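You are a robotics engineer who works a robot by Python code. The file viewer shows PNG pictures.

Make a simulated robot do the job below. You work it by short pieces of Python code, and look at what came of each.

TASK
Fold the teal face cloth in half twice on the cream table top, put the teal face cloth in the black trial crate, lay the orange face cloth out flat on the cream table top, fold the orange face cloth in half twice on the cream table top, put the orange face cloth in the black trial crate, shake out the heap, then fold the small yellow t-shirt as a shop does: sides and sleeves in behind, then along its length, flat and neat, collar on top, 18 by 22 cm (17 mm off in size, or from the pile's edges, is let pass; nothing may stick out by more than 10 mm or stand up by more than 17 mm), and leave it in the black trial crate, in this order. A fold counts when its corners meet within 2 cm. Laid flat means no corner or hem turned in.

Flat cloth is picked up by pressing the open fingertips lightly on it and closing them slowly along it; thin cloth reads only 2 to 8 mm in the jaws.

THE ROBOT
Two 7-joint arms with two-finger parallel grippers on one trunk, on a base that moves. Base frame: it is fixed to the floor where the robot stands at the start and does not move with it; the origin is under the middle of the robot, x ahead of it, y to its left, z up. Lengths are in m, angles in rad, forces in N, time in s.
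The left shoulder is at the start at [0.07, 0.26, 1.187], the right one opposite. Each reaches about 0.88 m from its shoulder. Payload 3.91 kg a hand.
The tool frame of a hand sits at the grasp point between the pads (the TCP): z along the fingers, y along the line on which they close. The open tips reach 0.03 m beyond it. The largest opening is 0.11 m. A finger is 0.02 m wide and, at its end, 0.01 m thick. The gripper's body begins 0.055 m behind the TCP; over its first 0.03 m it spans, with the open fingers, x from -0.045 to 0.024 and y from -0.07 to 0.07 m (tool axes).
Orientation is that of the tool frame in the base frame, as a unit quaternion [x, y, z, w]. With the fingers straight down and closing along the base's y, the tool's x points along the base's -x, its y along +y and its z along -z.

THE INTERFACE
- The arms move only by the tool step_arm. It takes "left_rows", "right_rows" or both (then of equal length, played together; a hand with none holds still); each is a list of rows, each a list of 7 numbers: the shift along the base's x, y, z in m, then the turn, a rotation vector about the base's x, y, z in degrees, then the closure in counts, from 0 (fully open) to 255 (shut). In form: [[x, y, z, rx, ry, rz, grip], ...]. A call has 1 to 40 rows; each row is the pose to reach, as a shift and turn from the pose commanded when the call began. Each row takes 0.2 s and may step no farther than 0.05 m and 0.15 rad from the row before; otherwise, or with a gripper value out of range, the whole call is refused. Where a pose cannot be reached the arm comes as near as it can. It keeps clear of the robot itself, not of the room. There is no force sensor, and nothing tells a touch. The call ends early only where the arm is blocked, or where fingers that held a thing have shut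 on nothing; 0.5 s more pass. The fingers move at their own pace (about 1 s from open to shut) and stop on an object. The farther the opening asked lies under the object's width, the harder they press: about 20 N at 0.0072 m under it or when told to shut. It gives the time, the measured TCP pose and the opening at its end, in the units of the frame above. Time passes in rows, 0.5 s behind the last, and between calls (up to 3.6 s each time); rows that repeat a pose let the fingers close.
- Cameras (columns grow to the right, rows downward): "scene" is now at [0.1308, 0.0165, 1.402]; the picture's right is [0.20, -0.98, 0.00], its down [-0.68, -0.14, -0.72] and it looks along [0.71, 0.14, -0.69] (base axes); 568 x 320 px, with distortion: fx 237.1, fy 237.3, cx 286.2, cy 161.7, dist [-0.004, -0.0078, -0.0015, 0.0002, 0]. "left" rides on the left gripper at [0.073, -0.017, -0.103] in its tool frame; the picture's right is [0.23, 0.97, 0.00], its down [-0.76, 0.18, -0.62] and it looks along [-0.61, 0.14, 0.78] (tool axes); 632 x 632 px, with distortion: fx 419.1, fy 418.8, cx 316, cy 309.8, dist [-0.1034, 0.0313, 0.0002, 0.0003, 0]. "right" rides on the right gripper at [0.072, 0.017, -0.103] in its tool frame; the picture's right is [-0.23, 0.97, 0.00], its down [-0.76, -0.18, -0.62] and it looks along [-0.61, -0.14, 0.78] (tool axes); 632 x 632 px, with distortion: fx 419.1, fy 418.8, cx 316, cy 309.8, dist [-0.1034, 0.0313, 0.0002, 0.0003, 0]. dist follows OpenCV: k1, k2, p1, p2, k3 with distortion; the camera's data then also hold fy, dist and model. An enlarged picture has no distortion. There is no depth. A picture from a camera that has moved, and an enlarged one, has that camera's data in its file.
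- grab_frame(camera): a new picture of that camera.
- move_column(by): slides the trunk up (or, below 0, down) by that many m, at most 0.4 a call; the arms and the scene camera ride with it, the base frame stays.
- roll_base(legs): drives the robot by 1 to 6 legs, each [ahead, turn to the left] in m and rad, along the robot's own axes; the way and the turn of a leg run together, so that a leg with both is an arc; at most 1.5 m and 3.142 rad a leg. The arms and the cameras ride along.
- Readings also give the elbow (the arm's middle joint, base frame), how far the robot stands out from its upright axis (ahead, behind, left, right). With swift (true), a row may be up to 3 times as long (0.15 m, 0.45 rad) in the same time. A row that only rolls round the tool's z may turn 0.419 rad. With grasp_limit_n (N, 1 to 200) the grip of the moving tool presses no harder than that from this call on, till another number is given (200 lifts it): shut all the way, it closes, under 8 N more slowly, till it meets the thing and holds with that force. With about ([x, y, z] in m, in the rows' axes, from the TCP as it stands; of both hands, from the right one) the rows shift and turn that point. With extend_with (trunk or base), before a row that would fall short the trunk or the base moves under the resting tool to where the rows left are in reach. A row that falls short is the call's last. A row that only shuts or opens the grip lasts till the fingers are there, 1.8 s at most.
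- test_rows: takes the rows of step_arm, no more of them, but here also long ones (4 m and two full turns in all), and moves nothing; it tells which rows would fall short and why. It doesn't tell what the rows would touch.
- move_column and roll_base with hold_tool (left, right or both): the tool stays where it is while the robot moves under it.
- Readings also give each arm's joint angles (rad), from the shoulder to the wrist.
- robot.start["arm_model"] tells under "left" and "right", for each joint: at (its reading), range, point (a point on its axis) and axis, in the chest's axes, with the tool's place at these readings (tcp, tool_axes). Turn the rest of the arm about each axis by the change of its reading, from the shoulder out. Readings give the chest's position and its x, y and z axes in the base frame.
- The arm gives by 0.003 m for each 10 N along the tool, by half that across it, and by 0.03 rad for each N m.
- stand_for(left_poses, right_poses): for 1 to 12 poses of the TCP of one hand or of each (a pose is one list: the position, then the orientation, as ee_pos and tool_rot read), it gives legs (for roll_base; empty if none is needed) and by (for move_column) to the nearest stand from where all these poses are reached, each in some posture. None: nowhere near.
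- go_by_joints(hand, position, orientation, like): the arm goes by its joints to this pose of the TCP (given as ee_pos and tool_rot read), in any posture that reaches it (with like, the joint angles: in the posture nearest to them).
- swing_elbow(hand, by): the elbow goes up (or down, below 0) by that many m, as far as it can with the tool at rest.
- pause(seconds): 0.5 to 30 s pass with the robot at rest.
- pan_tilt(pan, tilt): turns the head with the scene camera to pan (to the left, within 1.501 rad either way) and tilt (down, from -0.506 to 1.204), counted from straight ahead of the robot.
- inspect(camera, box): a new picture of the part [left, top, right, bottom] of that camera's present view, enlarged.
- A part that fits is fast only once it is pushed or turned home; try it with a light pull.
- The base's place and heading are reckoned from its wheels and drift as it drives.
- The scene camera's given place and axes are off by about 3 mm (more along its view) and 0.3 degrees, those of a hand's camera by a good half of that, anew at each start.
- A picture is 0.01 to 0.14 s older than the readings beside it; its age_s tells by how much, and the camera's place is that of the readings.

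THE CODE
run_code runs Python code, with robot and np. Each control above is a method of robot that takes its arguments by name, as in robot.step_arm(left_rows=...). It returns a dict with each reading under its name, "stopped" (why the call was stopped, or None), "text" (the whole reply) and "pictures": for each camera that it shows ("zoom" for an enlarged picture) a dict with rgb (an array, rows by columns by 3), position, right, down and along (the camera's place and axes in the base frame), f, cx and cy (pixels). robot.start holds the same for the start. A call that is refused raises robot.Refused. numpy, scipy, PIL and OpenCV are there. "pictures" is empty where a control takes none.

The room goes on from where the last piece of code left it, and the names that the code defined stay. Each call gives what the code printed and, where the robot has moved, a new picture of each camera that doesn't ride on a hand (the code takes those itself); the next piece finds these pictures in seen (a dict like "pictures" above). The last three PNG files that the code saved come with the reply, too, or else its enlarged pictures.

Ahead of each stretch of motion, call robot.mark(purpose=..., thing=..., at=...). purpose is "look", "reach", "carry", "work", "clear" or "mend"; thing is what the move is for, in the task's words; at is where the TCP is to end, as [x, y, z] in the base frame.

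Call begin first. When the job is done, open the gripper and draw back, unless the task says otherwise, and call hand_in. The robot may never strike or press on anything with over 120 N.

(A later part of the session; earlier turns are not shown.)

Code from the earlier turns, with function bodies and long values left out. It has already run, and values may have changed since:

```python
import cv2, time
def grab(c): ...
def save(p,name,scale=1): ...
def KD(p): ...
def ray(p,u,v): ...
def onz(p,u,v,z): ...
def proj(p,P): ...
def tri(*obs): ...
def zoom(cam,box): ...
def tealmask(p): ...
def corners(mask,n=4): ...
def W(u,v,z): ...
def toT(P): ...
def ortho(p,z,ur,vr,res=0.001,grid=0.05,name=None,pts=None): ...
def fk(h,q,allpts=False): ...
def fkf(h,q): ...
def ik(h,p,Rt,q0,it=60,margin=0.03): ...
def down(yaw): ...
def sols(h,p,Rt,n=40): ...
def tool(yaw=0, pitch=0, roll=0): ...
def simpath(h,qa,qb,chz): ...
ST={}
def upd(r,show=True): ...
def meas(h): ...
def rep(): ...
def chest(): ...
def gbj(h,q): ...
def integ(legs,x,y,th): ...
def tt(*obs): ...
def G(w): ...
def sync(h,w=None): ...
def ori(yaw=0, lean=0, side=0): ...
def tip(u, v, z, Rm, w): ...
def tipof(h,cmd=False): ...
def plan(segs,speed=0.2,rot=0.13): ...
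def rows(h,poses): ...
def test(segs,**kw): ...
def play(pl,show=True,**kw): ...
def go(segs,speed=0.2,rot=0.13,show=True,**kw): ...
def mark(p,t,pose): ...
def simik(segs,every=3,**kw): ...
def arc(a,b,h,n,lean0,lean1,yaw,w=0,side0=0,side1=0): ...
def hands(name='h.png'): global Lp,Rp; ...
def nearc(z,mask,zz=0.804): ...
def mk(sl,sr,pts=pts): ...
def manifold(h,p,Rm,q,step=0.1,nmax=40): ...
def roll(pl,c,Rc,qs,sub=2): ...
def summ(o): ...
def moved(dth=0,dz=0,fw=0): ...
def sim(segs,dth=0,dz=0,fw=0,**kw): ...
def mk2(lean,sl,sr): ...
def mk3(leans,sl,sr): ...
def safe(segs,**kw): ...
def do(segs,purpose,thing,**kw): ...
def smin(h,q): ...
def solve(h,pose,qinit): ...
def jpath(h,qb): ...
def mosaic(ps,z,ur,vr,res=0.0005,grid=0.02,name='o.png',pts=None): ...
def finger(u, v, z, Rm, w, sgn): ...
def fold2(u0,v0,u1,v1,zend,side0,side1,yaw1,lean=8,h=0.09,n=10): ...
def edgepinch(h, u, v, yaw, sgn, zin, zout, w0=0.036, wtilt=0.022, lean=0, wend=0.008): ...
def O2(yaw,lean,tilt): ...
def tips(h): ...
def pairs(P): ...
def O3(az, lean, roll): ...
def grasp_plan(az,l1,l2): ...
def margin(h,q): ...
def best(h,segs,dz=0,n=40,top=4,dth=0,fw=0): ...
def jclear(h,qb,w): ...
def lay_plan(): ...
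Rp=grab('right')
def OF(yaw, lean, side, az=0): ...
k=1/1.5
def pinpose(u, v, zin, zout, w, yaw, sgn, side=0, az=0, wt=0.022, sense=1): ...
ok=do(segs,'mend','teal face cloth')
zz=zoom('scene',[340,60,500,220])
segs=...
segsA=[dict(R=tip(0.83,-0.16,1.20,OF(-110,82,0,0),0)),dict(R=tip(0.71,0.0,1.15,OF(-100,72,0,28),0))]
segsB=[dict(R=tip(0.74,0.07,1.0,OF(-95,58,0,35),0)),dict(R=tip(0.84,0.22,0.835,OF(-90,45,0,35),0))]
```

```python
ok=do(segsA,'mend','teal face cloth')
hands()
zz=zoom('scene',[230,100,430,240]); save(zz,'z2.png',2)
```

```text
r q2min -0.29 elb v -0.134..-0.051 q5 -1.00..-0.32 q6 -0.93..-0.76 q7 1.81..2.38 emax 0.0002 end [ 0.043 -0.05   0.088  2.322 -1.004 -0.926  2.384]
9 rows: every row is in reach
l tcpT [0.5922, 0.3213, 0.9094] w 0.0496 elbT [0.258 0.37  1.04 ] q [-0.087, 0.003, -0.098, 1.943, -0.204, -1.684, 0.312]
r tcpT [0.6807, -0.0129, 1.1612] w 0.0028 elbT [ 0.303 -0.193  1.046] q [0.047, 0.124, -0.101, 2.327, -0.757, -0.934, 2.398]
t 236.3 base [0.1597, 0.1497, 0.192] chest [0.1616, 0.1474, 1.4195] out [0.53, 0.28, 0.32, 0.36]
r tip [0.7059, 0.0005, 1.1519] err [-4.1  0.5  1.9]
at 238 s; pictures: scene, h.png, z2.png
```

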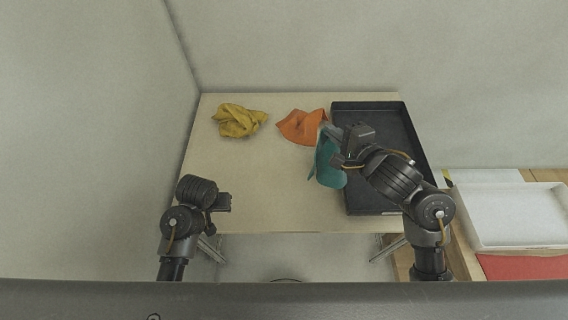

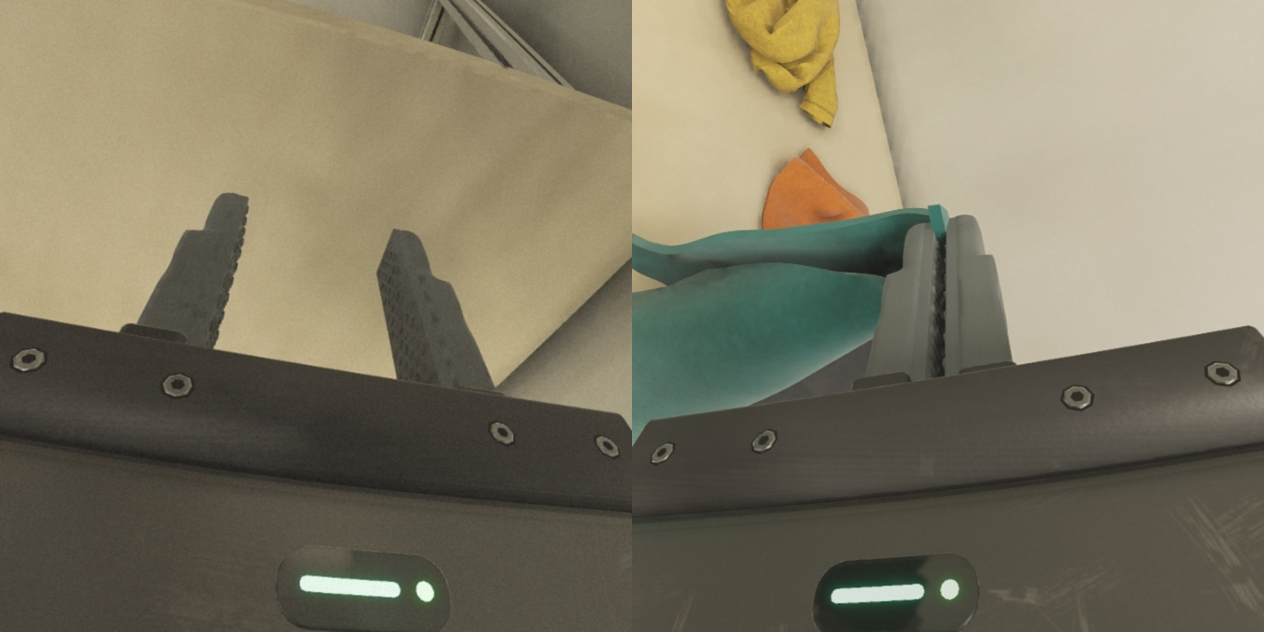

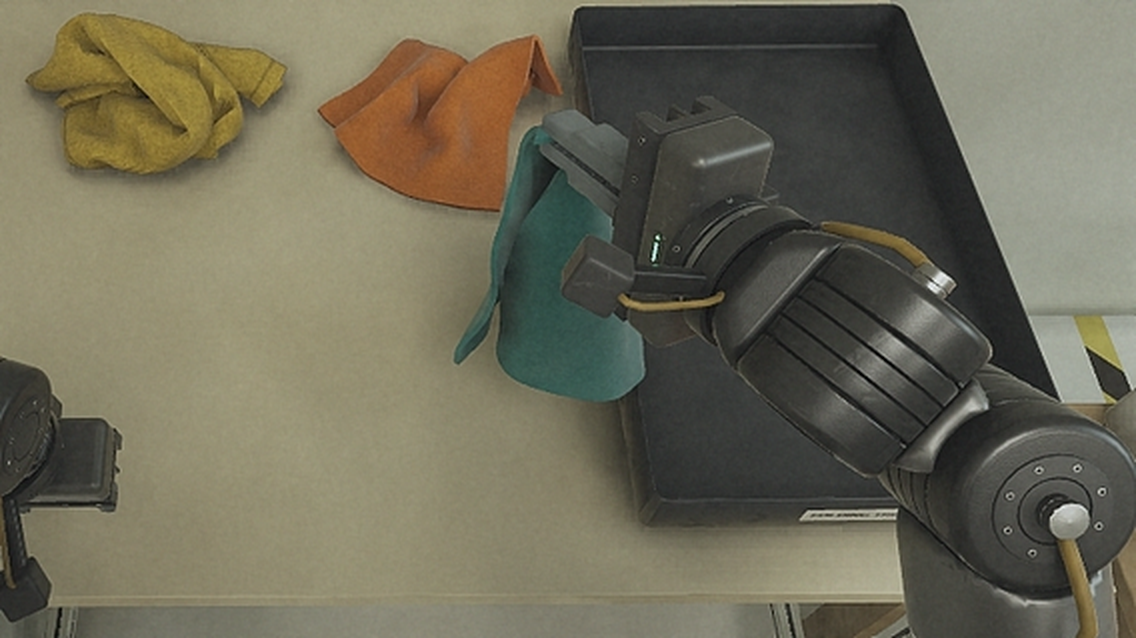

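```python
sync('right');sync('left')
g=tipof('right');print(g)
for z_ in (0.89,0.91,0.93,0.95):
    p=toT(onz(zz,457/2,363/2,z_));print(p,np.linalg.norm(p-g))
z2=zoom('scene',[295,115,365,200]); save(z2,'z2.png',2)
segs=[dict(R=tip(0.80,0.13,1.19,OF(-100,76,0,28),0),L=tip(0.69,0.22,0.955,OF(0,55,0,-25),0.05))]
safe(segs);simik(segs,every=2)
```

```text
[0.706 0.001 1.152]
[0.698 0.038 0.89 ] 0.2647271381817306
[0.687 0.04  0.91 ] 0.24586455740716817
[0.676 0.042 0.93 ] 0.22772087230744814
[0.665 0.044 0.95 ] 0.21048207281432876
   l q2min 0.01 elb v 0.370..0.406 q5 -0.26..-0.22 q6 -1.58..-0.83 q7 0.15..0.30 emax 0.0002 end [-0.134  0.113 -0.276  1.963 -0.228 -0.826  0.149]
   r q2min -0.33 elb v -0.163..-0.020 q5 -0.72..-0.18 q6 -1.00..-0.95 q7 1.59..2.30 emax 0.0003 end [ 0.195 -0.329 -0.249  1.969 -0.182 -0.953  1.594]
7 rows: every row is in reach
l 1 q [-0.106  0.006 -0.117  1.978 -0.224 -1.585  0.295] elb [ 0.06   0.259 -0.379] elbT v 0.370 e 0.0000
l 3 q [-0.136  0.036 -0.166  2.018 -0.255 -1.361  0.273] elb [ 0.049  0.268 -0.379] elbT v 0.380 e 0.0001
l 5 q [-0.143  0.09  -0.24   2.014 -0.228 -1.104  0.225] elb [ 0.046  0.287 -0.378] elbT v 0.398 e 0.0002
l 7 q [-0.134  0.113 -0.276  1.963 -0.228 -0.826  0.149] elb [ 0.049  0.294 -0.377] elbT v 0.406 e 0.0000
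r 1 q [ 0.071  0.045 -0.114  2.284 -0.718 -0.96   2.3  ] elb [ 0.127 -0.274 -0.375] elbT v -0.163 e 0.0002
r 3 q [ 0.103 -0.118 -0.138  2.19  -0.577 -0.994  2.043] elb [ 0.139 -0.211 -0.37 ] elbT v -0.101 e 0.0001
r 5 q [ 0.14  -0.247 -0.184  2.086 -0.38  -0.992  1.784] elb [ 0.151 -0.162 -0.358] elbT v -0.052 e 0.0002
r 7 q [ 0.194 -0.329 -0.249  1.969 -0.182 -0.953  1.594] elb [ 0.168 -0.131 -0.343] elbT v -0.020 e 0.0001
at 240 s; pictures: scene, z2.png
```

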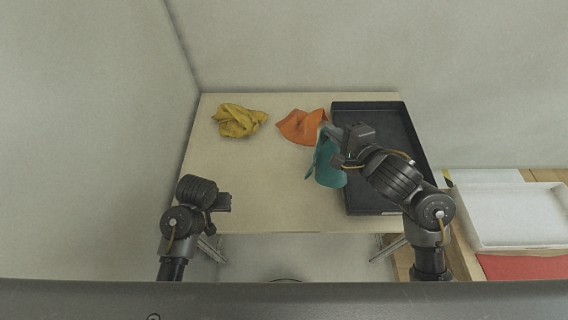

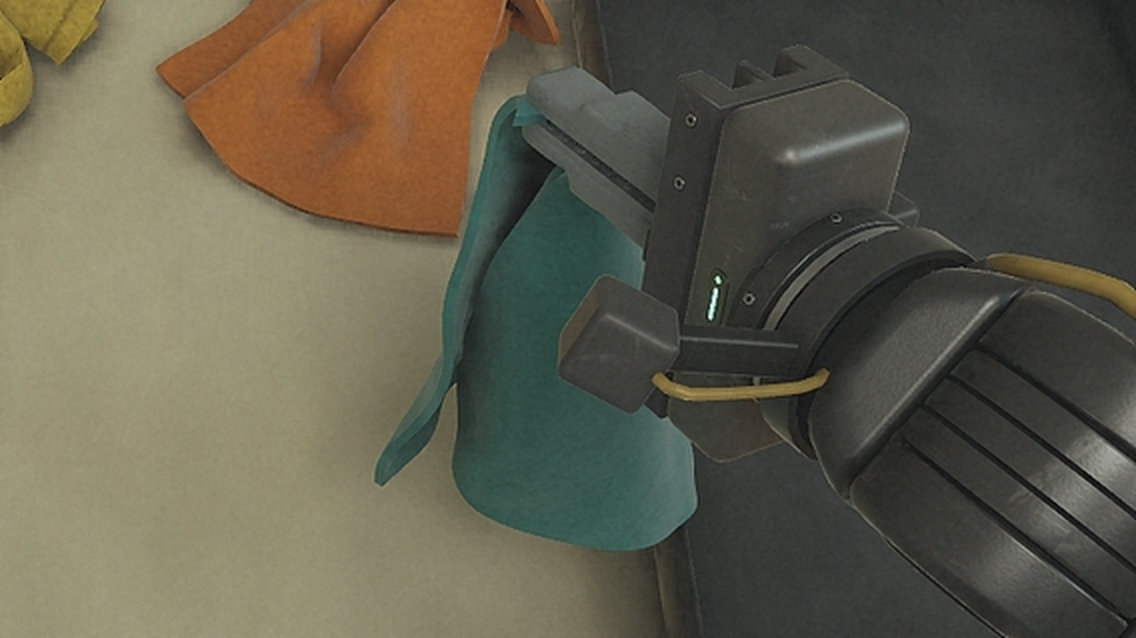

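```python
segs=[dict(R=tip(0.80,0.11,1.19,OF(-100,76,0,28),0),L=tip(0.71,0.20,0.97,OF(0,62,0,-28),0.06))]
ok=do(segs,'mend','teal face cloth')
robot.pause(seconds=1.0)
hands()
zz=zoom('scene',[250,90,350,190]); save(zz,'z2.png',2)
```

```text
l q2min 0.00 elb v 0.369..0.391 q5 -0.30..-0.22 q6 -1.59..-0.68 q7 0.12..0.29 emax 0.0001 end [-0.111  0.071 -0.237  1.907 -0.295 -0.681  0.115]
   r q2min -0.27 elb v -0.171..-0.043 q5 -0.73..-0.28 q6 -0.99..-0.95 q7 1.72..2.33 emax 0.0002 end [ 0.208 -0.268 -0.218  1.997 -0.284 -0.963  1.719]
8 rows: every row is in reach
l tcpT [0.6875, 0.2132, 0.9838] w 0.0586 elbT [0.249 0.393 1.041] q [-0.108, 0.077, -0.246, 1.906, -0.283, -0.682, 0.115]
r tcpT [0.775, 0.096, 1.1976] w 0.0028 elbT [ 0.378 -0.089  1.066] q [0.255, -0.136, -0.344, 1.997, -0.208, -0.953, 1.845]
t 242.4 base [0.1597, 0.1497, 0.192] chest [0.1614, 0.1475, 1.4196] out [0.62, 0.28, 0.34, 0.32]
l tip [0.7109, 0.2008, 0.9697] err [ 0.9  0.8 -0.3]
r tip [0.8006, 0.1098, 1.1904] err [ 0.6 -0.2  0.4]
at 245 s; pictures: scene, h.png, z2.png
```

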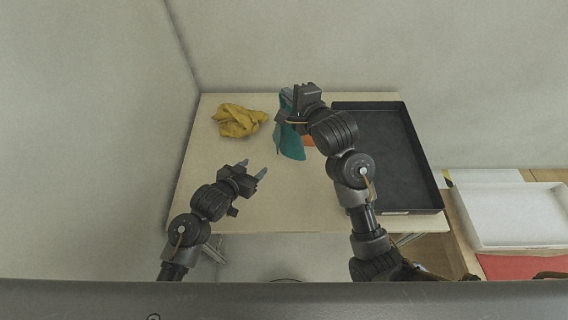

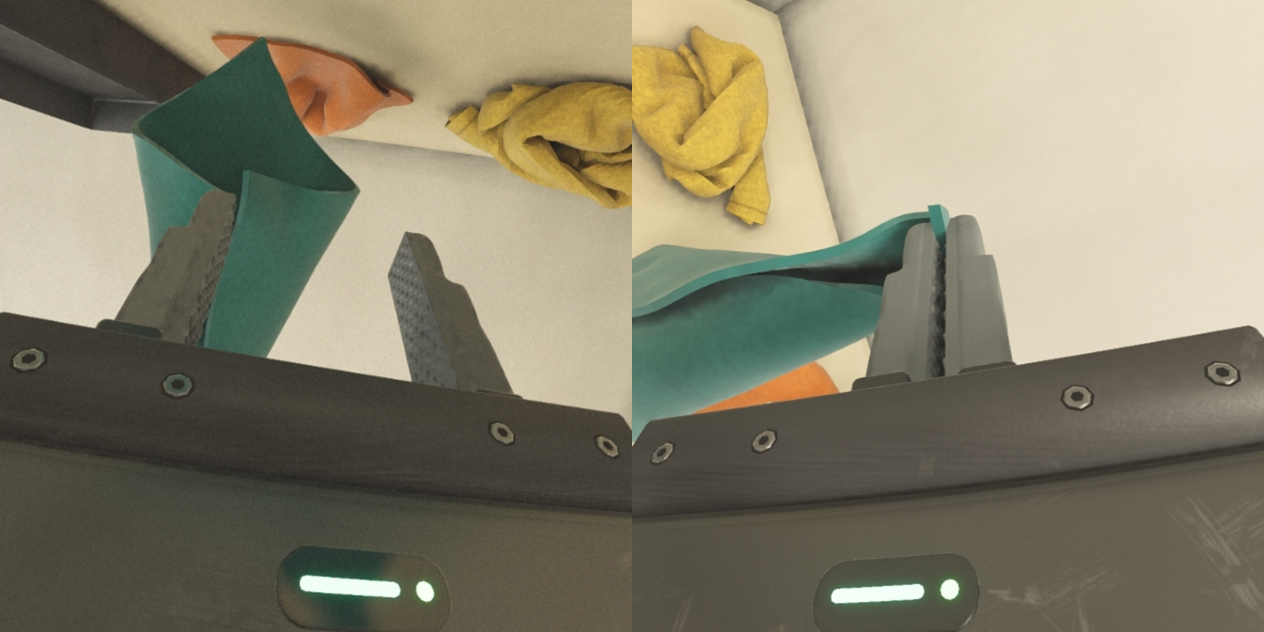

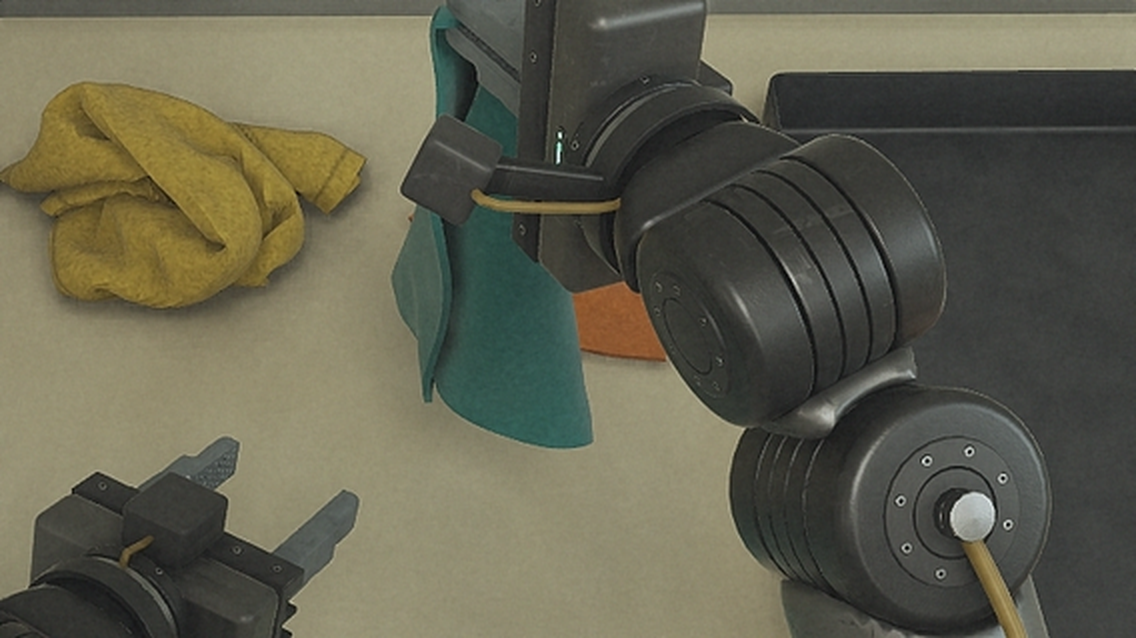

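```python
zl=zoom('left',[120,20,380,280]); save(zl,'z1.png',1.5)
zz=zoom('scene',[265,125,315,170]); save(zz,'z2.png',2)
```

```text
at 250 s; pictures: z1.png, z2.png
```

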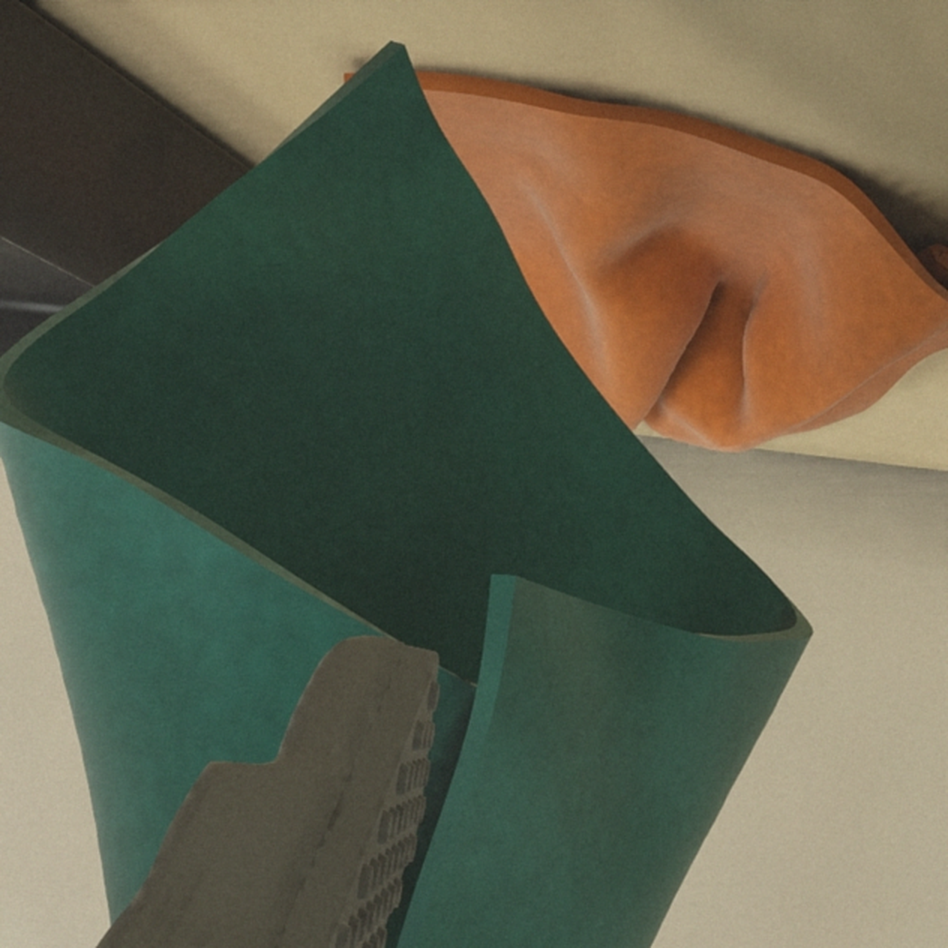

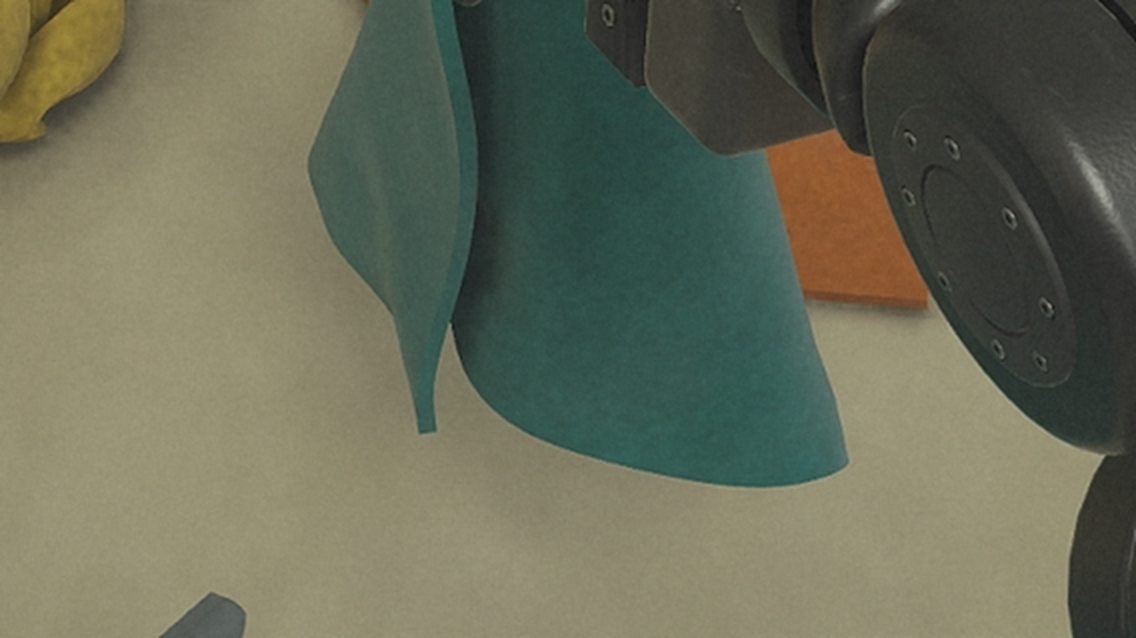

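```python
def curve3(pa,A_,pb,B_):
    # points A_ in picture pa, matched along the polyline B_ in picture pb
    B_=np.array(B_,float);t=np.linspace(0,len(B_)-1,200);Bx=np.interp(t,range(len(B_)),B_[:,0]);By=np.interp(t,range(len(B_)),B_[:,1])
    for a_ in A_:
        res=[tri((pa,*a_),(pb,x,y)) for x,y in zip(Bx,By)];i=int(np.argmin([r[1][0] for r in res]))
        print(toT(res[i][0]).round(4),'e %.4f'%res[i][1][0],i)
print('corner',tt((zl,503*k,575*k),(zz,428/2,433/2)))
print('F edge');curve3(zl,[(490*k,690*k),(462*k,800*k),(420*k,930*k)],zz,np.array([(428,433),(426,390),(440,340),(462,260),(468,170),(455,60),(443,0)])/2)
print('low edge');curve3(zl,[(600*k,603*k),(700*k,636*k),(810*k,632*k)],zz,np.array([(420,433),(395,320),(335,250),(310,165)])/2)
print('other wing');curve3(zl,[(470*k,684*k),(380*k,630*k),(200*k,515*k),(5*k,410*k)],zz,np.array([(452,325),(470,390),(520,435),(640,470),(760,487),(847,462)])/2)
```

```text
corner (array([0.772, 0.13 , 0.938]), array([0.004, 0.004]))
F edge
[0.798 0.12  0.957] e 0.0000 88
[0.799 0.117 0.977] e 0.0000 109
[0.794 0.116 1.002] e 0.0000 127
low edge
[0.804 0.136 0.938] e 0.0000 70
[0.822 0.148 0.939] e 0.0000 125
[0.857 0.157 0.93 ] e 0.0000 196
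other wing
[0.788 0.121 0.956] e 0.0008 0
[0.77  0.115 0.952] e 0.0000 44
[0.759 0.085 0.94 ] e 0.0000 106
[0.761 0.039 0.927] e 0.0000 171
at 250 s; pictures: none, as the robot has not moved
```

```python
r=robot.pause(seconds=0.5);upd(r,False)
zl=zoom('left',[120,20,380,280]); zz=zoom('scene',[235,125,315,180])
im=cv2.resize(zz['rgb'],None,fx=2,fy=2,interpolation=cv2.INTER_CUBIC)
p,Rm=meas('left');w=ST['left_gripper_width']
for sy in (1,-1):
    for sx in (1,-1):
        q=proj(zz,p+0.03*Rm[:,2]+sy*w/2*Rm[:,1]+sx*0.01*Rm[:,0]);cv2.circle(im,(int(2*q[0]),int(2*q[1])),3,(255,0,0),-1)
save(im,'z2.png');save(zl,'z1.png',1.5)
```

```text
Traceback (most recent call last):
  File "code143", line 7, in <module>
    q=proj(zz,p+0.03*Rm[:,2]+sy*w/2*Rm[:,1]+sx*0.01*Rm[:,0]);cv2.circle(im,(int(2*q[0]),int(2*q[1])),3,(255,0,0),-1)
                                                                            ~~~^^^^^^^^
TypeError: only length-1 arrays can be converted to Python scalars
at 252 s; pictures: scene, 519_zoom.png, 520_zoom.png
```

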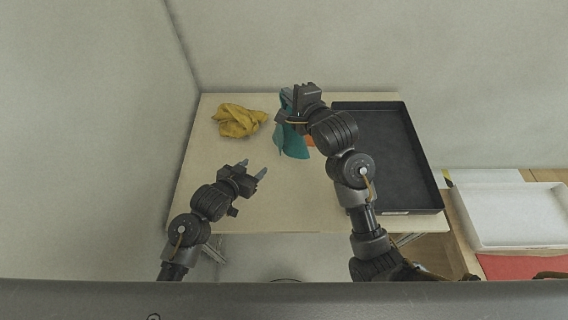

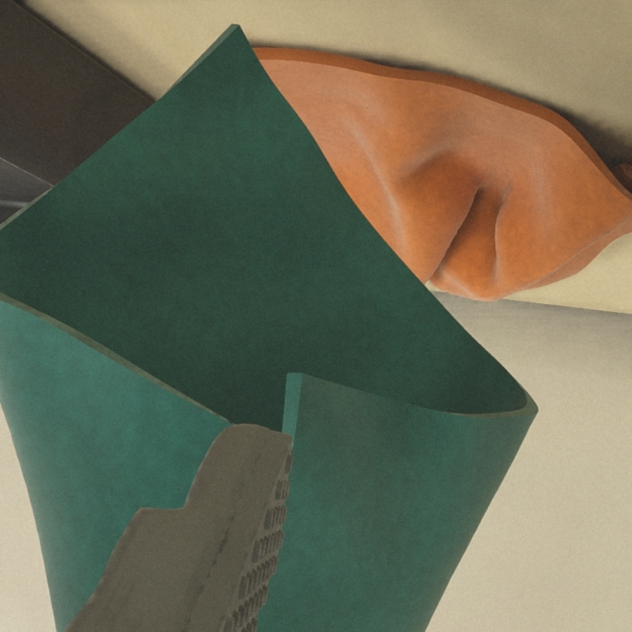

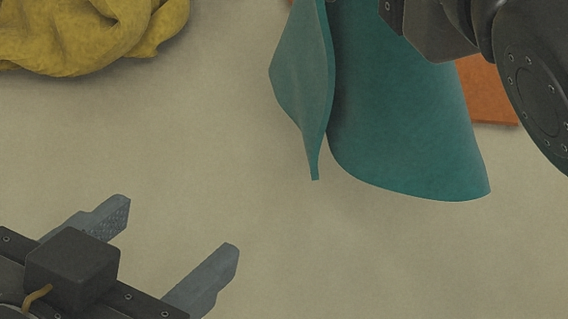

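```python
ims=[];PL=[]
for i in range(6):
    a_=grab('left');PL.append(a_);ims.append(a_['rgb'][100:260,170:330])
ims2=[];PS=[]
for i in range(6):
    a_=zoom('scene',[268,145,292,169]);PS.append(a_);ims2.append(cv2.resize(a_['rgb'][:,124:444],(160,160),interpolation=cv2.INTER_AREA))
save(np.vstack([np.hstack(ims),np.hstack(ims2)]),'z1.png',1.5)
print(tt((zl,293,374),(zz,315,180)))
p,Rm=meas('left');w=ST['left_gripper_width']
for sy in (1,-1):
    for sx in (1,-1): print(proj(zz,p+0.03*Rm[:,2]+sy*w/2*Rm[:,1]+sx*0.01*Rm[:,0]))
```

```text
(array([0.765, 0.126, 0.94 ]), array([0.001, 0.001]))
[[130.291 226.205]]
[[135.181 196.541]]
[[220.495 267.552]]
[[226.723 237.887]]
at 253 s; pictures: z1.png
```

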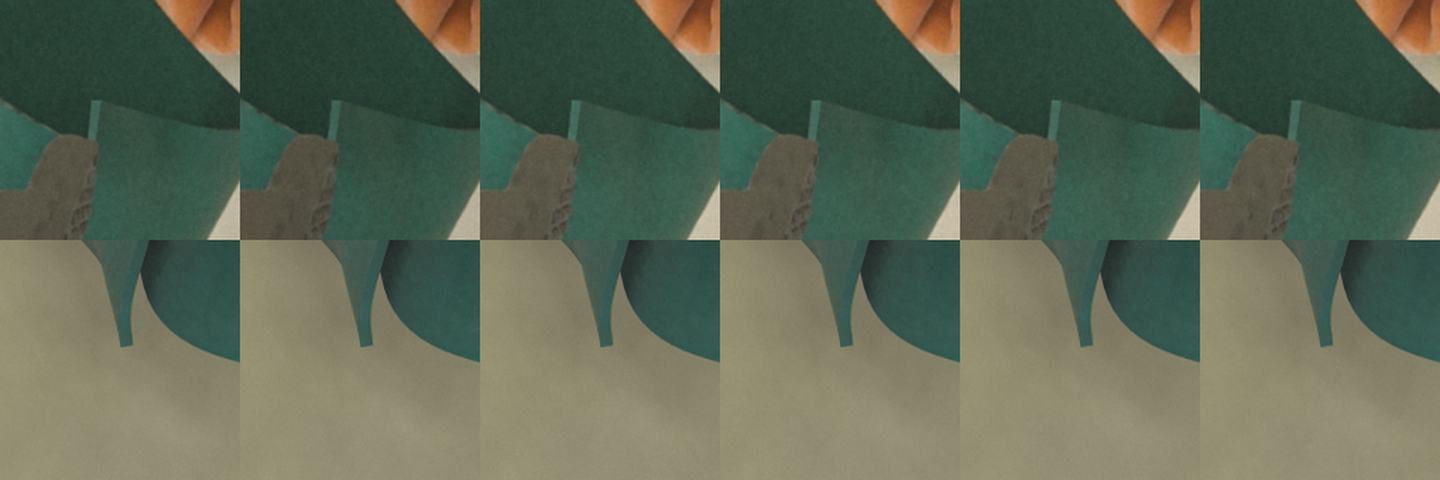

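```python
Rl=OF(0,78,0,-3)
segs=[dict(L=tip(0.742,0.131,0.953,Rl,0.034))]
safe(segs+[dict(L=tip(0.793,0.129,0.945,Rl,0.03))])
ok=do(segs,'mend','teal face cloth')
zl=zoom('left',[150,60,430,340]); zz=zoom('scene',[255,135,305,180])
save(zz,'z2.png',2);save(zl,'z1.png',1.5)
```

```text
l q2min -0.35 elb v 0.234..0.347 q5 -0.06..0.32 q6 -0.57..0.02 q7 -0.32..-0.09 emax 0.0002 end [ 0.017 -0.348 -0.285  1.314  0.314  0.016 -0.276]
6 rows: every row is in reach
   l q2min -0.34 elb v 0.236..0.347 q5 -0.06..0.32 q6 -0.57..-0.01 q7 -0.32..-0.09 emax 0.0002 end [-0.132 -0.337 -0.339  1.486  0.324 -0.007 -0.317]
4 rows: every row is in reach
l tcpT [0.713, 0.1337, 0.959] w 0.0338 elbT [0.293 0.315 1.045] q [0.031, -0.087, -0.801, 1.44, 0.759, -0.152, 0.0]
r tcpT [0.7749, 0.0968, 1.1977] w 0.0028 elbT [ 0.378 -0.088  1.065] q [0.255, -0.136, -0.344, 1.997, -0.208, -0.953, 1.845]
t 255.5 base [0.1597, 0.1497, 0.192] chest [0.1612, 0.1484, 1.4194] out [0.62, 0.28, 0.32, 0.32]
l tip [0.7423, 0.1321, 0.9527] err [ 0.3  1.1 -0.3]
at 256 s; pictures: scene, z2.png, z1.png
```

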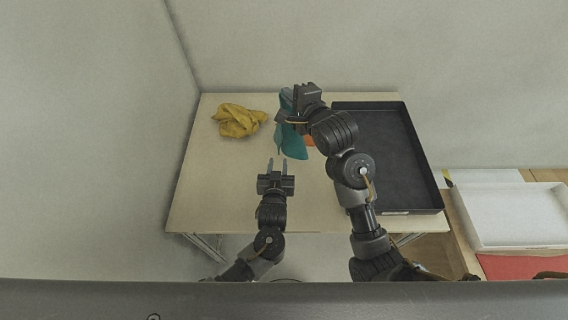

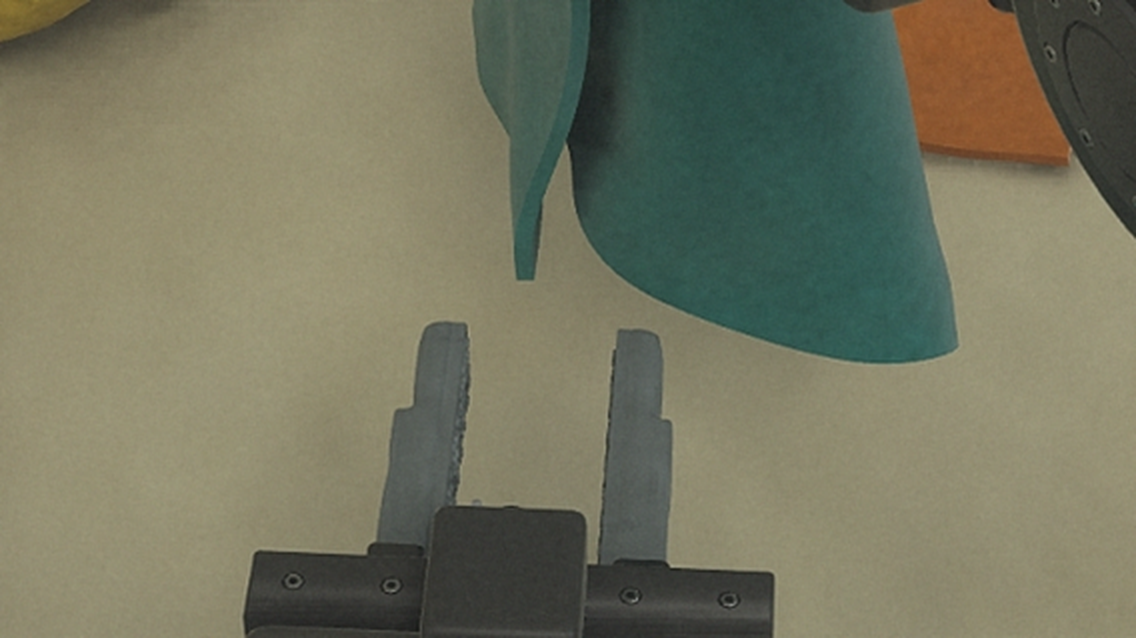

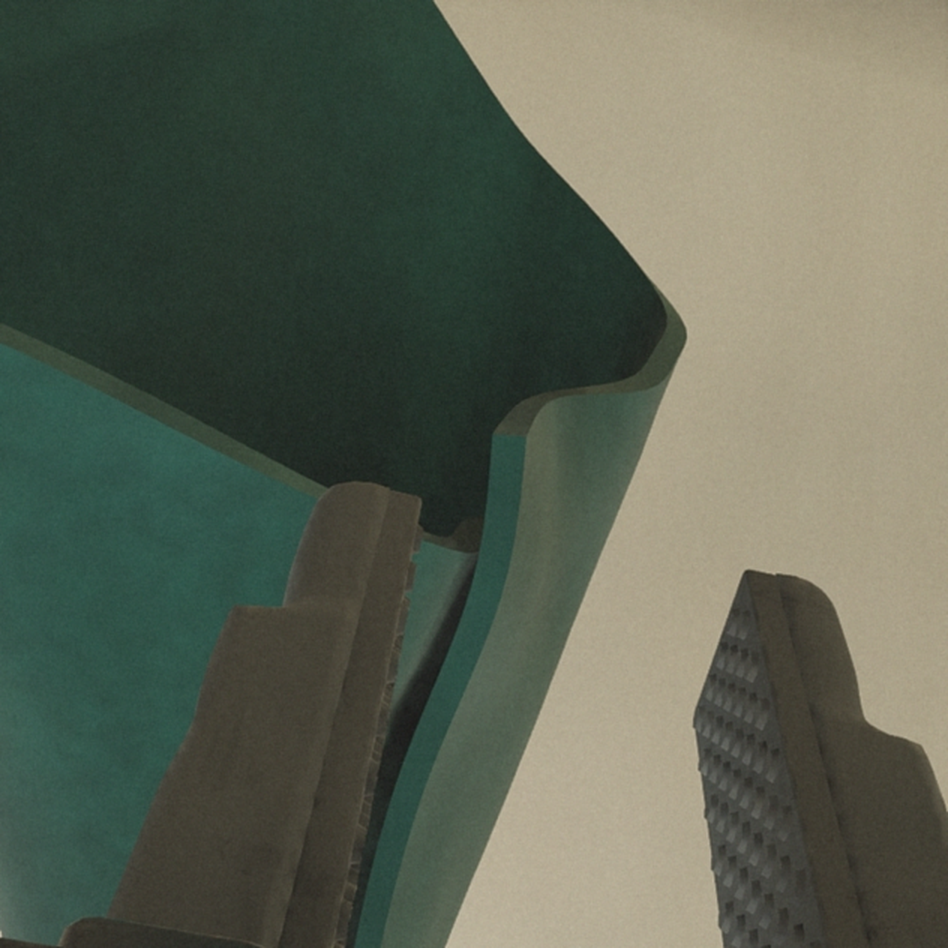

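```python
c_,e_=tt((zl,510*k,434*k),(zz,525/2,280/2));print(c_,e_)
pg=tip(0.797,0.134,0.949,Rl,0.028);pc=list(pg);pc[2]=0
ok=do([dict(L=pg,v=0.08),dict(L=pc,n=1)],'mend','teal face cloth')
zl=zoom('left',[150,60,430,340]); zz=zoom('scene',[255,125,305,170])
save(zz,'z2.png',2);save(zl,'z1.png',1.5)
```

```text
[0.771 0.13  0.939] [0.007 0.007]
   l q2min -0.12 elb v 0.306..0.313 q5 0.69..0.74 q6 -0.15..-0.14 q7 0.02..0.08 emax 0.0003 end [ 0.154 -0.117 -0.743  1.278  0.692 -0.144  0.08 ]
5 rows: every row is in reach
l tcpT [0.7682, 0.1358, 0.9553] w 0.0031 elbT [0.338 0.306 1.054] q [0.15, -0.117, -0.737, 1.285, 0.686, -0.145, 0.072]
r tcpT [0.7752, 0.0959, 1.1975] w 0.0028 elbT [ 0.378 -0.088  1.065] q [0.255, -0.136, -0.344, 1.997, -0.209, -0.953, 1.845]
t 258.9 base [0.1597, 0.1497, 0.192] chest [0.1618, 0.1474, 1.4194] out [0.62, 0.28, 0.32, 0.32]
l tip [0.7974, 0.1343, 0.949] err [0.4 0.3 0. ]
at 260 s; pictures: scene, z2.png, z1.png
```

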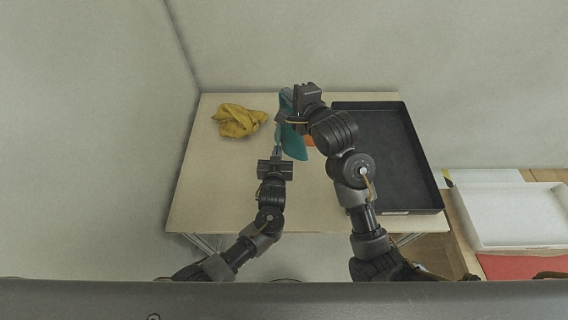

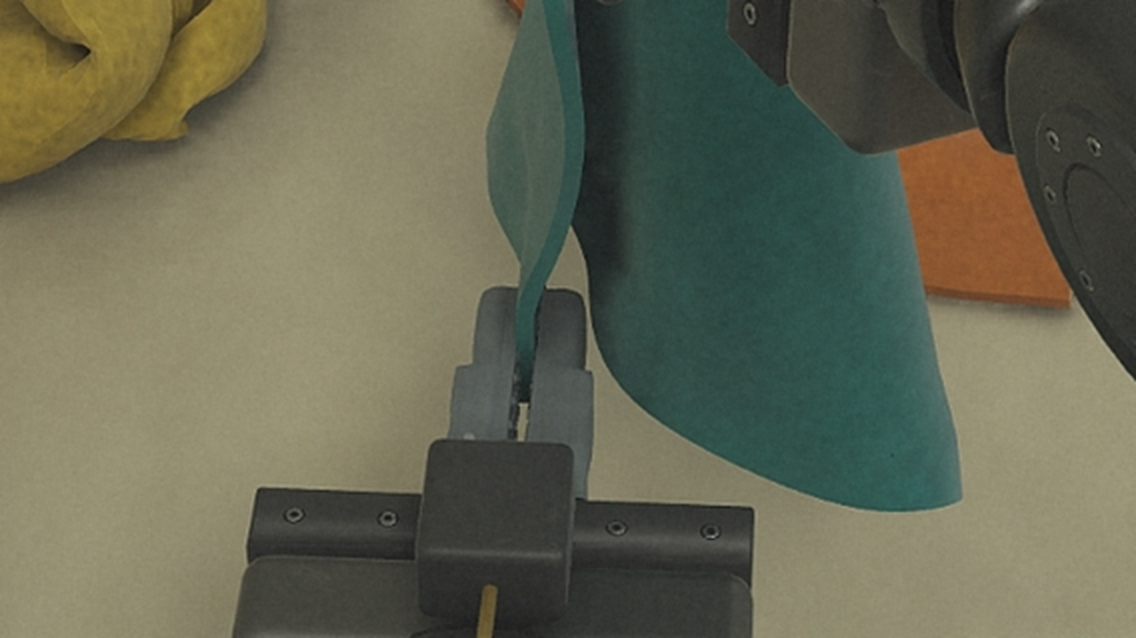

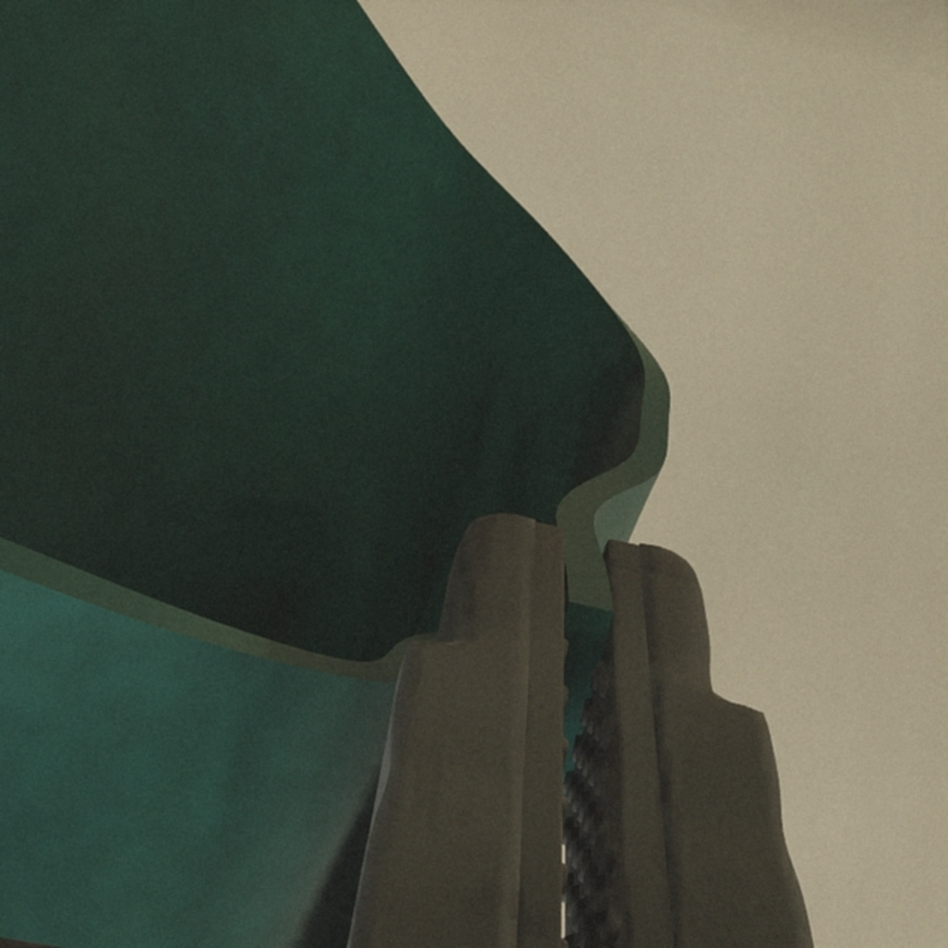

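```python
vL,vR=0.27,0.038
sp=[dict(L=tip(0.77,0.23,0.995,OF(-45,62,0,-8),0),R=tip(0.78,0.06,1.15,OF(-100,72,0,40),0)),
    dict(L=tip(0.70,vL,1.075,OF(-90,55,0,0),0),R=tip(0.70,vR,1.075,OF(-105,62,0,60),0))]
lay=[dict(L=tip(0.66,vL,1.04,OF(-90,50,0),0),R=tip(0.66,vR,1.04,OF(-105,58,0,65),0)),
     dict(L=tip(0.80,vL,0.93,OF(-90,40,0),0),R=tip(0.80,vR,0.93,OF(-105,55,0,70),0)),
     dict(L=tip(0.70,vL,0.89,OF(-90,42,0),0),R=tip(0.70,vR,0.89,OF(-95,50,0,75),0)),
     dict(L=tip(0.63,vL,0.825,OF(-90,45,0),0),R=tip(0.63,vR,0.825,OF(-90,48,0,80),0))]
safe(sp+lay);simik(sp+lay)
```

```text
l q2min -0.18 elb v 0.288..0.467 q5 0.40..1.44 q6 -1.14..-0.25 q7 -2.74..-0.03 emax 0.0003 end [-0.278 -0.048 -0.334  1.708  0.401 -0.634 -1.685]
   r q2min -0.10 elb v -0.277..-0.101 q5 -1.26..-0.33 q6 -0.95..-0.23 q7 1.64..2.65 emax 0.0002 end [ 0.274  0.333 -0.523  1.282 -1.025 -0.273  1.642]
26 rows: left hand would fall short: row 14, 15 (row 14: the arm would meet the robot's body; short by 0.011 m and 0.017 rad; another posture of the arm reaches the last pose; with extend_with the robot looks for a place from which the rows are in reach)
LEFT ELBOW NEAR WALL
l 1 q [ 0.144 -0.048 -0.764  1.388  0.673 -0.25  -0.029] elb [ 0.146  0.22  -0.37 ] elbT v 0.331 e 0.0000
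l 4 q [ 0.157  0.134 -0.815  1.645  0.637 -0.554 -0.319] elb [ 0.15   0.288 -0.37 ] elbT v 0.399 e 0.0000
l 7 q [ 0.199  0.286 -0.845  1.835  0.606 -0.84  -0.587] elb [ 0.163  0.345 -0.358] elbT v 0.455 e 0.0000
l 10 q [ 0.242  0.316 -0.967  2.046  1.012 -1.07  -1.26 ] elb [ 0.175  0.353 -0.353] elbT v 0.464 e 0.0002
l 13 q [ 0.079 -0.138 -0.573  2.253  1.436 -1.044 -2.682] elb [ 0.125  0.191 -0.369] elbT v 0.302 e 0.0002
l 16 q [ 0.024 -0.093 -0.562  2.144  1.32  -1.091 -2.502] elb [ 0.105  0.209 -0.374] elbT v 0.319 e 0.0002
l 19 q [ 0.136 -0.072 -0.364  1.75   0.646 -1.121 -1.891] elb [ 0.149  0.222 -0.369] elbT v 0.332 e 0.0001
l 22 q [ 0.006 -0.09  -0.317  1.735  0.53  -0.995 -1.833] elb [ 0.101  0.216 -0.376] elbT v 0.327 e 0.0000
l 25 q [-0.223 -0.06  -0.33   1.745  0.43  -0.739 -1.727] elb [ 0.015  0.227 -0.374] elbT v 0.339 e 0.0000
l 26 q [-0.278 -0.048 -0.334  1.708  0.401 -0.634 -1.685] elb [-0.005  0.232 -0.371] elbT v 0.343 e 0.0000
r 1 q [ 0.255 -0.105 -0.309  2.005 -0.329 -0.946  1.943] elb [ 0.193 -0.211 -0.356] elbT v -0.101 e 0.0002
r 4 q [ 0.283  0.008 -0.224  2.009 -0.667 -0.877  2.24 ] elb [ 0.205 -0.256 -0.355] elbT v -0.146 e 0.0001
r 7 q [ 0.309  0.118 -0.183  1.993 -0.872 -0.761  2.425] elb [ 0.213 -0.299 -0.349] elbT v -0.189 e 0.0000
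r 10 q [ 0.306  0.24  -0.187  1.995 -1.083 -0.616  2.599] elb [ 0.21  -0.344 -0.343] elbT v -0.235 e 0.0000
r 13 q [ 0.298  0.33  -0.205  1.966 -1.218 -0.466  2.654] elb [ 0.205 -0.377 -0.335] elbT v -0.267 e 0.0000
r 16 q [ 0.289  0.336 -0.252  1.819 -1.231 -0.423  2.49 ] elb [ 0.201 -0.378 -0.336] elbT v -0.268 e 0.0000
r 19 q [ 0.496  0.266 -0.339  1.245 -1.133 -0.3    2.118] elb [ 0.271 -0.35  -0.309] elbT v -0.240 e 0.0001
r 22 q [ 0.455  0.286 -0.422  1.214 -1.11  -0.284  1.925] elb [ 0.256 -0.355 -0.317] elbT v -0.246 e 0.0000
r 25 q [ 0.309  0.328 -0.495  1.297 -1.055 -0.287  1.726] elb [ 0.206 -0.368 -0.337] elbT v -0.258 e 0.0000
r 26 q [ 0.274  0.333 -0.523  1.282 -1.025 -0.273  1.642] elb [ 0.194 -0.369 -0.342] elbT v -0.259 e 0.0000
at 260 s; pictures: scene
```

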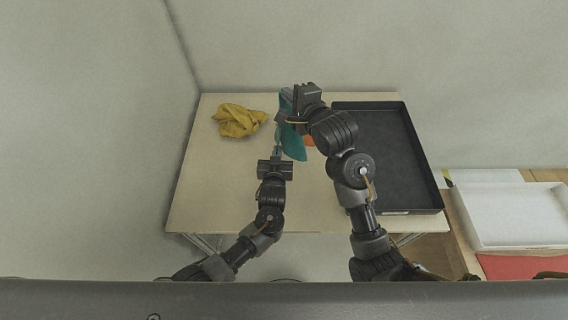

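```python
vL,vR=0.262,0.03
sp=[dict(L=tip(0.80,0.215,0.985,OF(-45,68,0,-3),0),R=tip(0.80,0.07,1.16,OF(-100,72,0,40),0)),
    dict(L=tip(0.77,vL,1.07,OF(-90,62,0,0),0),R=tip(0.77,vR,1.07,OF(-105,62,0,60),0))]
lay=[dict(L=tip(0.76,vL,1.05,OF(-90,58,0),0),R=tip(0.76,vR,1.05,OF(-105,58,0,65),0)),
     dict(L=tip(0.85,vL,0.94,OF(-90,42,0),0),R=tip(0.85,vR,0.94,OF(-105,55,0,70),0)),
     dict(L=tip(0.77,vL,0.89,OF(-90,42,0),0),R=tip(0.77,vR,0.89,OF(-95,50,0,75),0)),
     dict(L=tip(0.70,vL,0.825,OF(-90,45,0),0),R=tip(0.70,vR,0.825,OF(-90,48,0,80),0))]
safe(sp+lay)
pl=plan(sp);print([round(float(np.linalg.norm((a_[0]+0.03*a_[1][:,2])-(b_[0]+0.03*b_[1][:,2]))),3) for a_,b_ in zip(pl['left'],pl['right'])])
```

```text
l q2min -0.07 elb v 0.323..0.460 q5 0.20..1.22 q6 -1.16..-0.22 q7 -1.75..-0.02 emax 0.0003 end [ 0.062  0.23  -0.798  1.538  0.537 -0.791 -1.206]
   r q2min -0.11 elb v -0.254..-0.100 q5 -1.29..-0.33 q6 -0.95..-0.13 q7 1.54..2.52 emax 0.0002 end [ 0.479  0.273 -0.552  0.951 -1.053 -0.181  1.54 ]
24 rows: every row is in reach
[0.235, 0.23, 0.226, 0.224, 0.223, 0.224, 0.227, 0.216, 0.209, 0.208, 0.211, 0.219, 0.232]
at 260 s; pictures: scene
```

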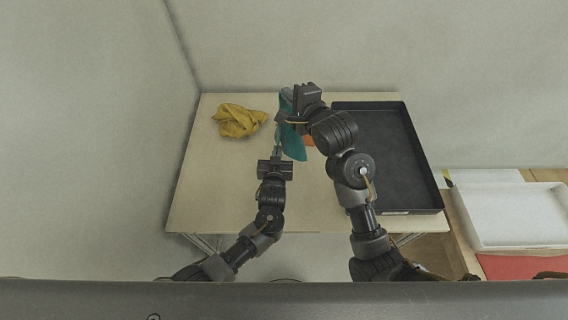

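```python
vL,vR=0.255,0.023
sp=[dict(L=tip(0.79,0.205,0.99,OF(-45,68,0,3),0),R=tip(0.79,0.06,1.165,OF(-100,72,0,40),0)),
    dict(L=tip(0.765,vL,1.075,OF(-90,63,0,5),0),R=tip(0.765,vR,1.075,OF(-105,62,0,60),0))]
ok=do(sp,'mend','teal face cloth')
hands()
zz=zoom('scene',[210,90,370,200]); save(zz,'z2.png',2)
```

```text
l q2min -0.08 elb v 0.320..0.401 q5 0.71..1.40 q6 -0.96..-0.24 q7 -2.01..-0.05 emax 0.0003 end [ 0.321  0.138 -0.953  1.981  1.4   -0.964 -2.013]
   r q2min -0.10 elb v -0.257..-0.103 q5 -1.24..-0.36 q6 -0.95..-0.41 q7 1.97..2.57 emax 0.0002 end [ 0.433  0.3   -0.177  1.715 -1.237 -0.413  2.535]
12 rows: every row is in reach
l tcpT [0.7385, 0.2534, 1.0887] w 0.0031 elbT [0.38  0.382 1.06 ] q [0.269, 0.093, -0.864, 1.988, 1.321, -0.937, -2.042]
r tcpT [0.7528, -0.0001, 1.09] w 0.0028 elbT [ 0.436 -0.259  1.104] q [0.438, 0.305, -0.182, 1.709, -1.232, -0.401, 2.534]
t 263.1 base [0.1597, 0.1497, 0.192] chest [0.1616, 0.1478, 1.4196] out [0.59, 0.28, 0.35, 0.44]
l tip [0.7651, 0.2557, 1.0751] err [0.1 0.7 0.1]
r tip [0.766, 0.023, 1.076] err [ 1. -0.  1.]
at 264 s; pictures: scene, h.png, z2.png
```

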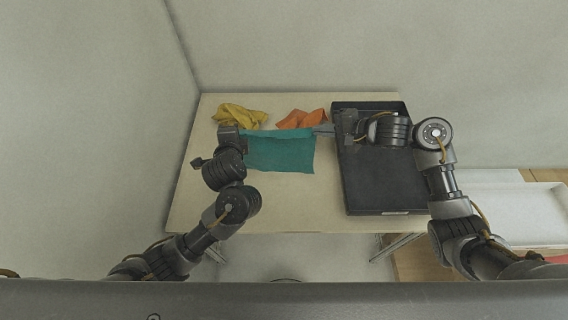

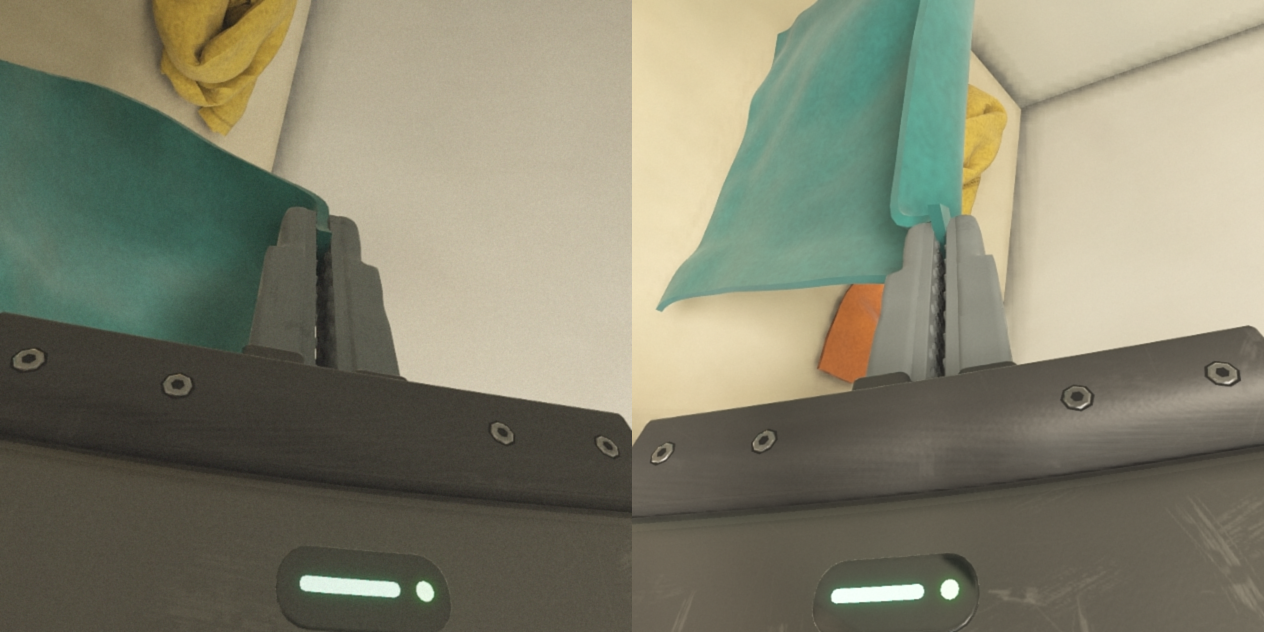

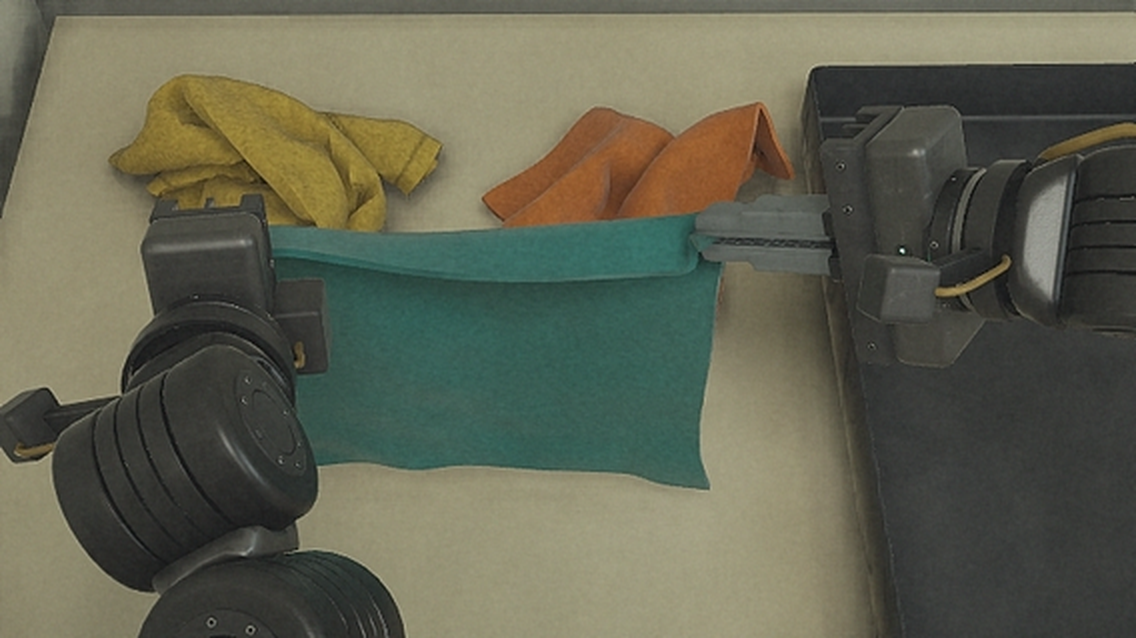

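```python
z1=zoom('right',[230,140,370,280]);z2=zoom('scene',[295,112,325,138]);z3=zoom('left',[240,150,380,290])
save(np.hstack([z3['rgb'],z1['rgb']]),'z1.png');save(z2,'z2.png',2)
print('bottom right',tt((Rp,660-632,308),(zz,709/2,489/2)))
print('bottom left z?',[toT(onz(Rp,778-632,33,z_)) for z_ in (0.81,0.83)])
```

```text
bottom right (array([0.742, 0.001, 0.85 ]), array([0., 0.]))
bottom left z? [array([0.783, 0.289, 0.81 ]), array([0.776, 0.271, 0.83 ])]
at 266 s; pictures: z1.png, z2.png
```

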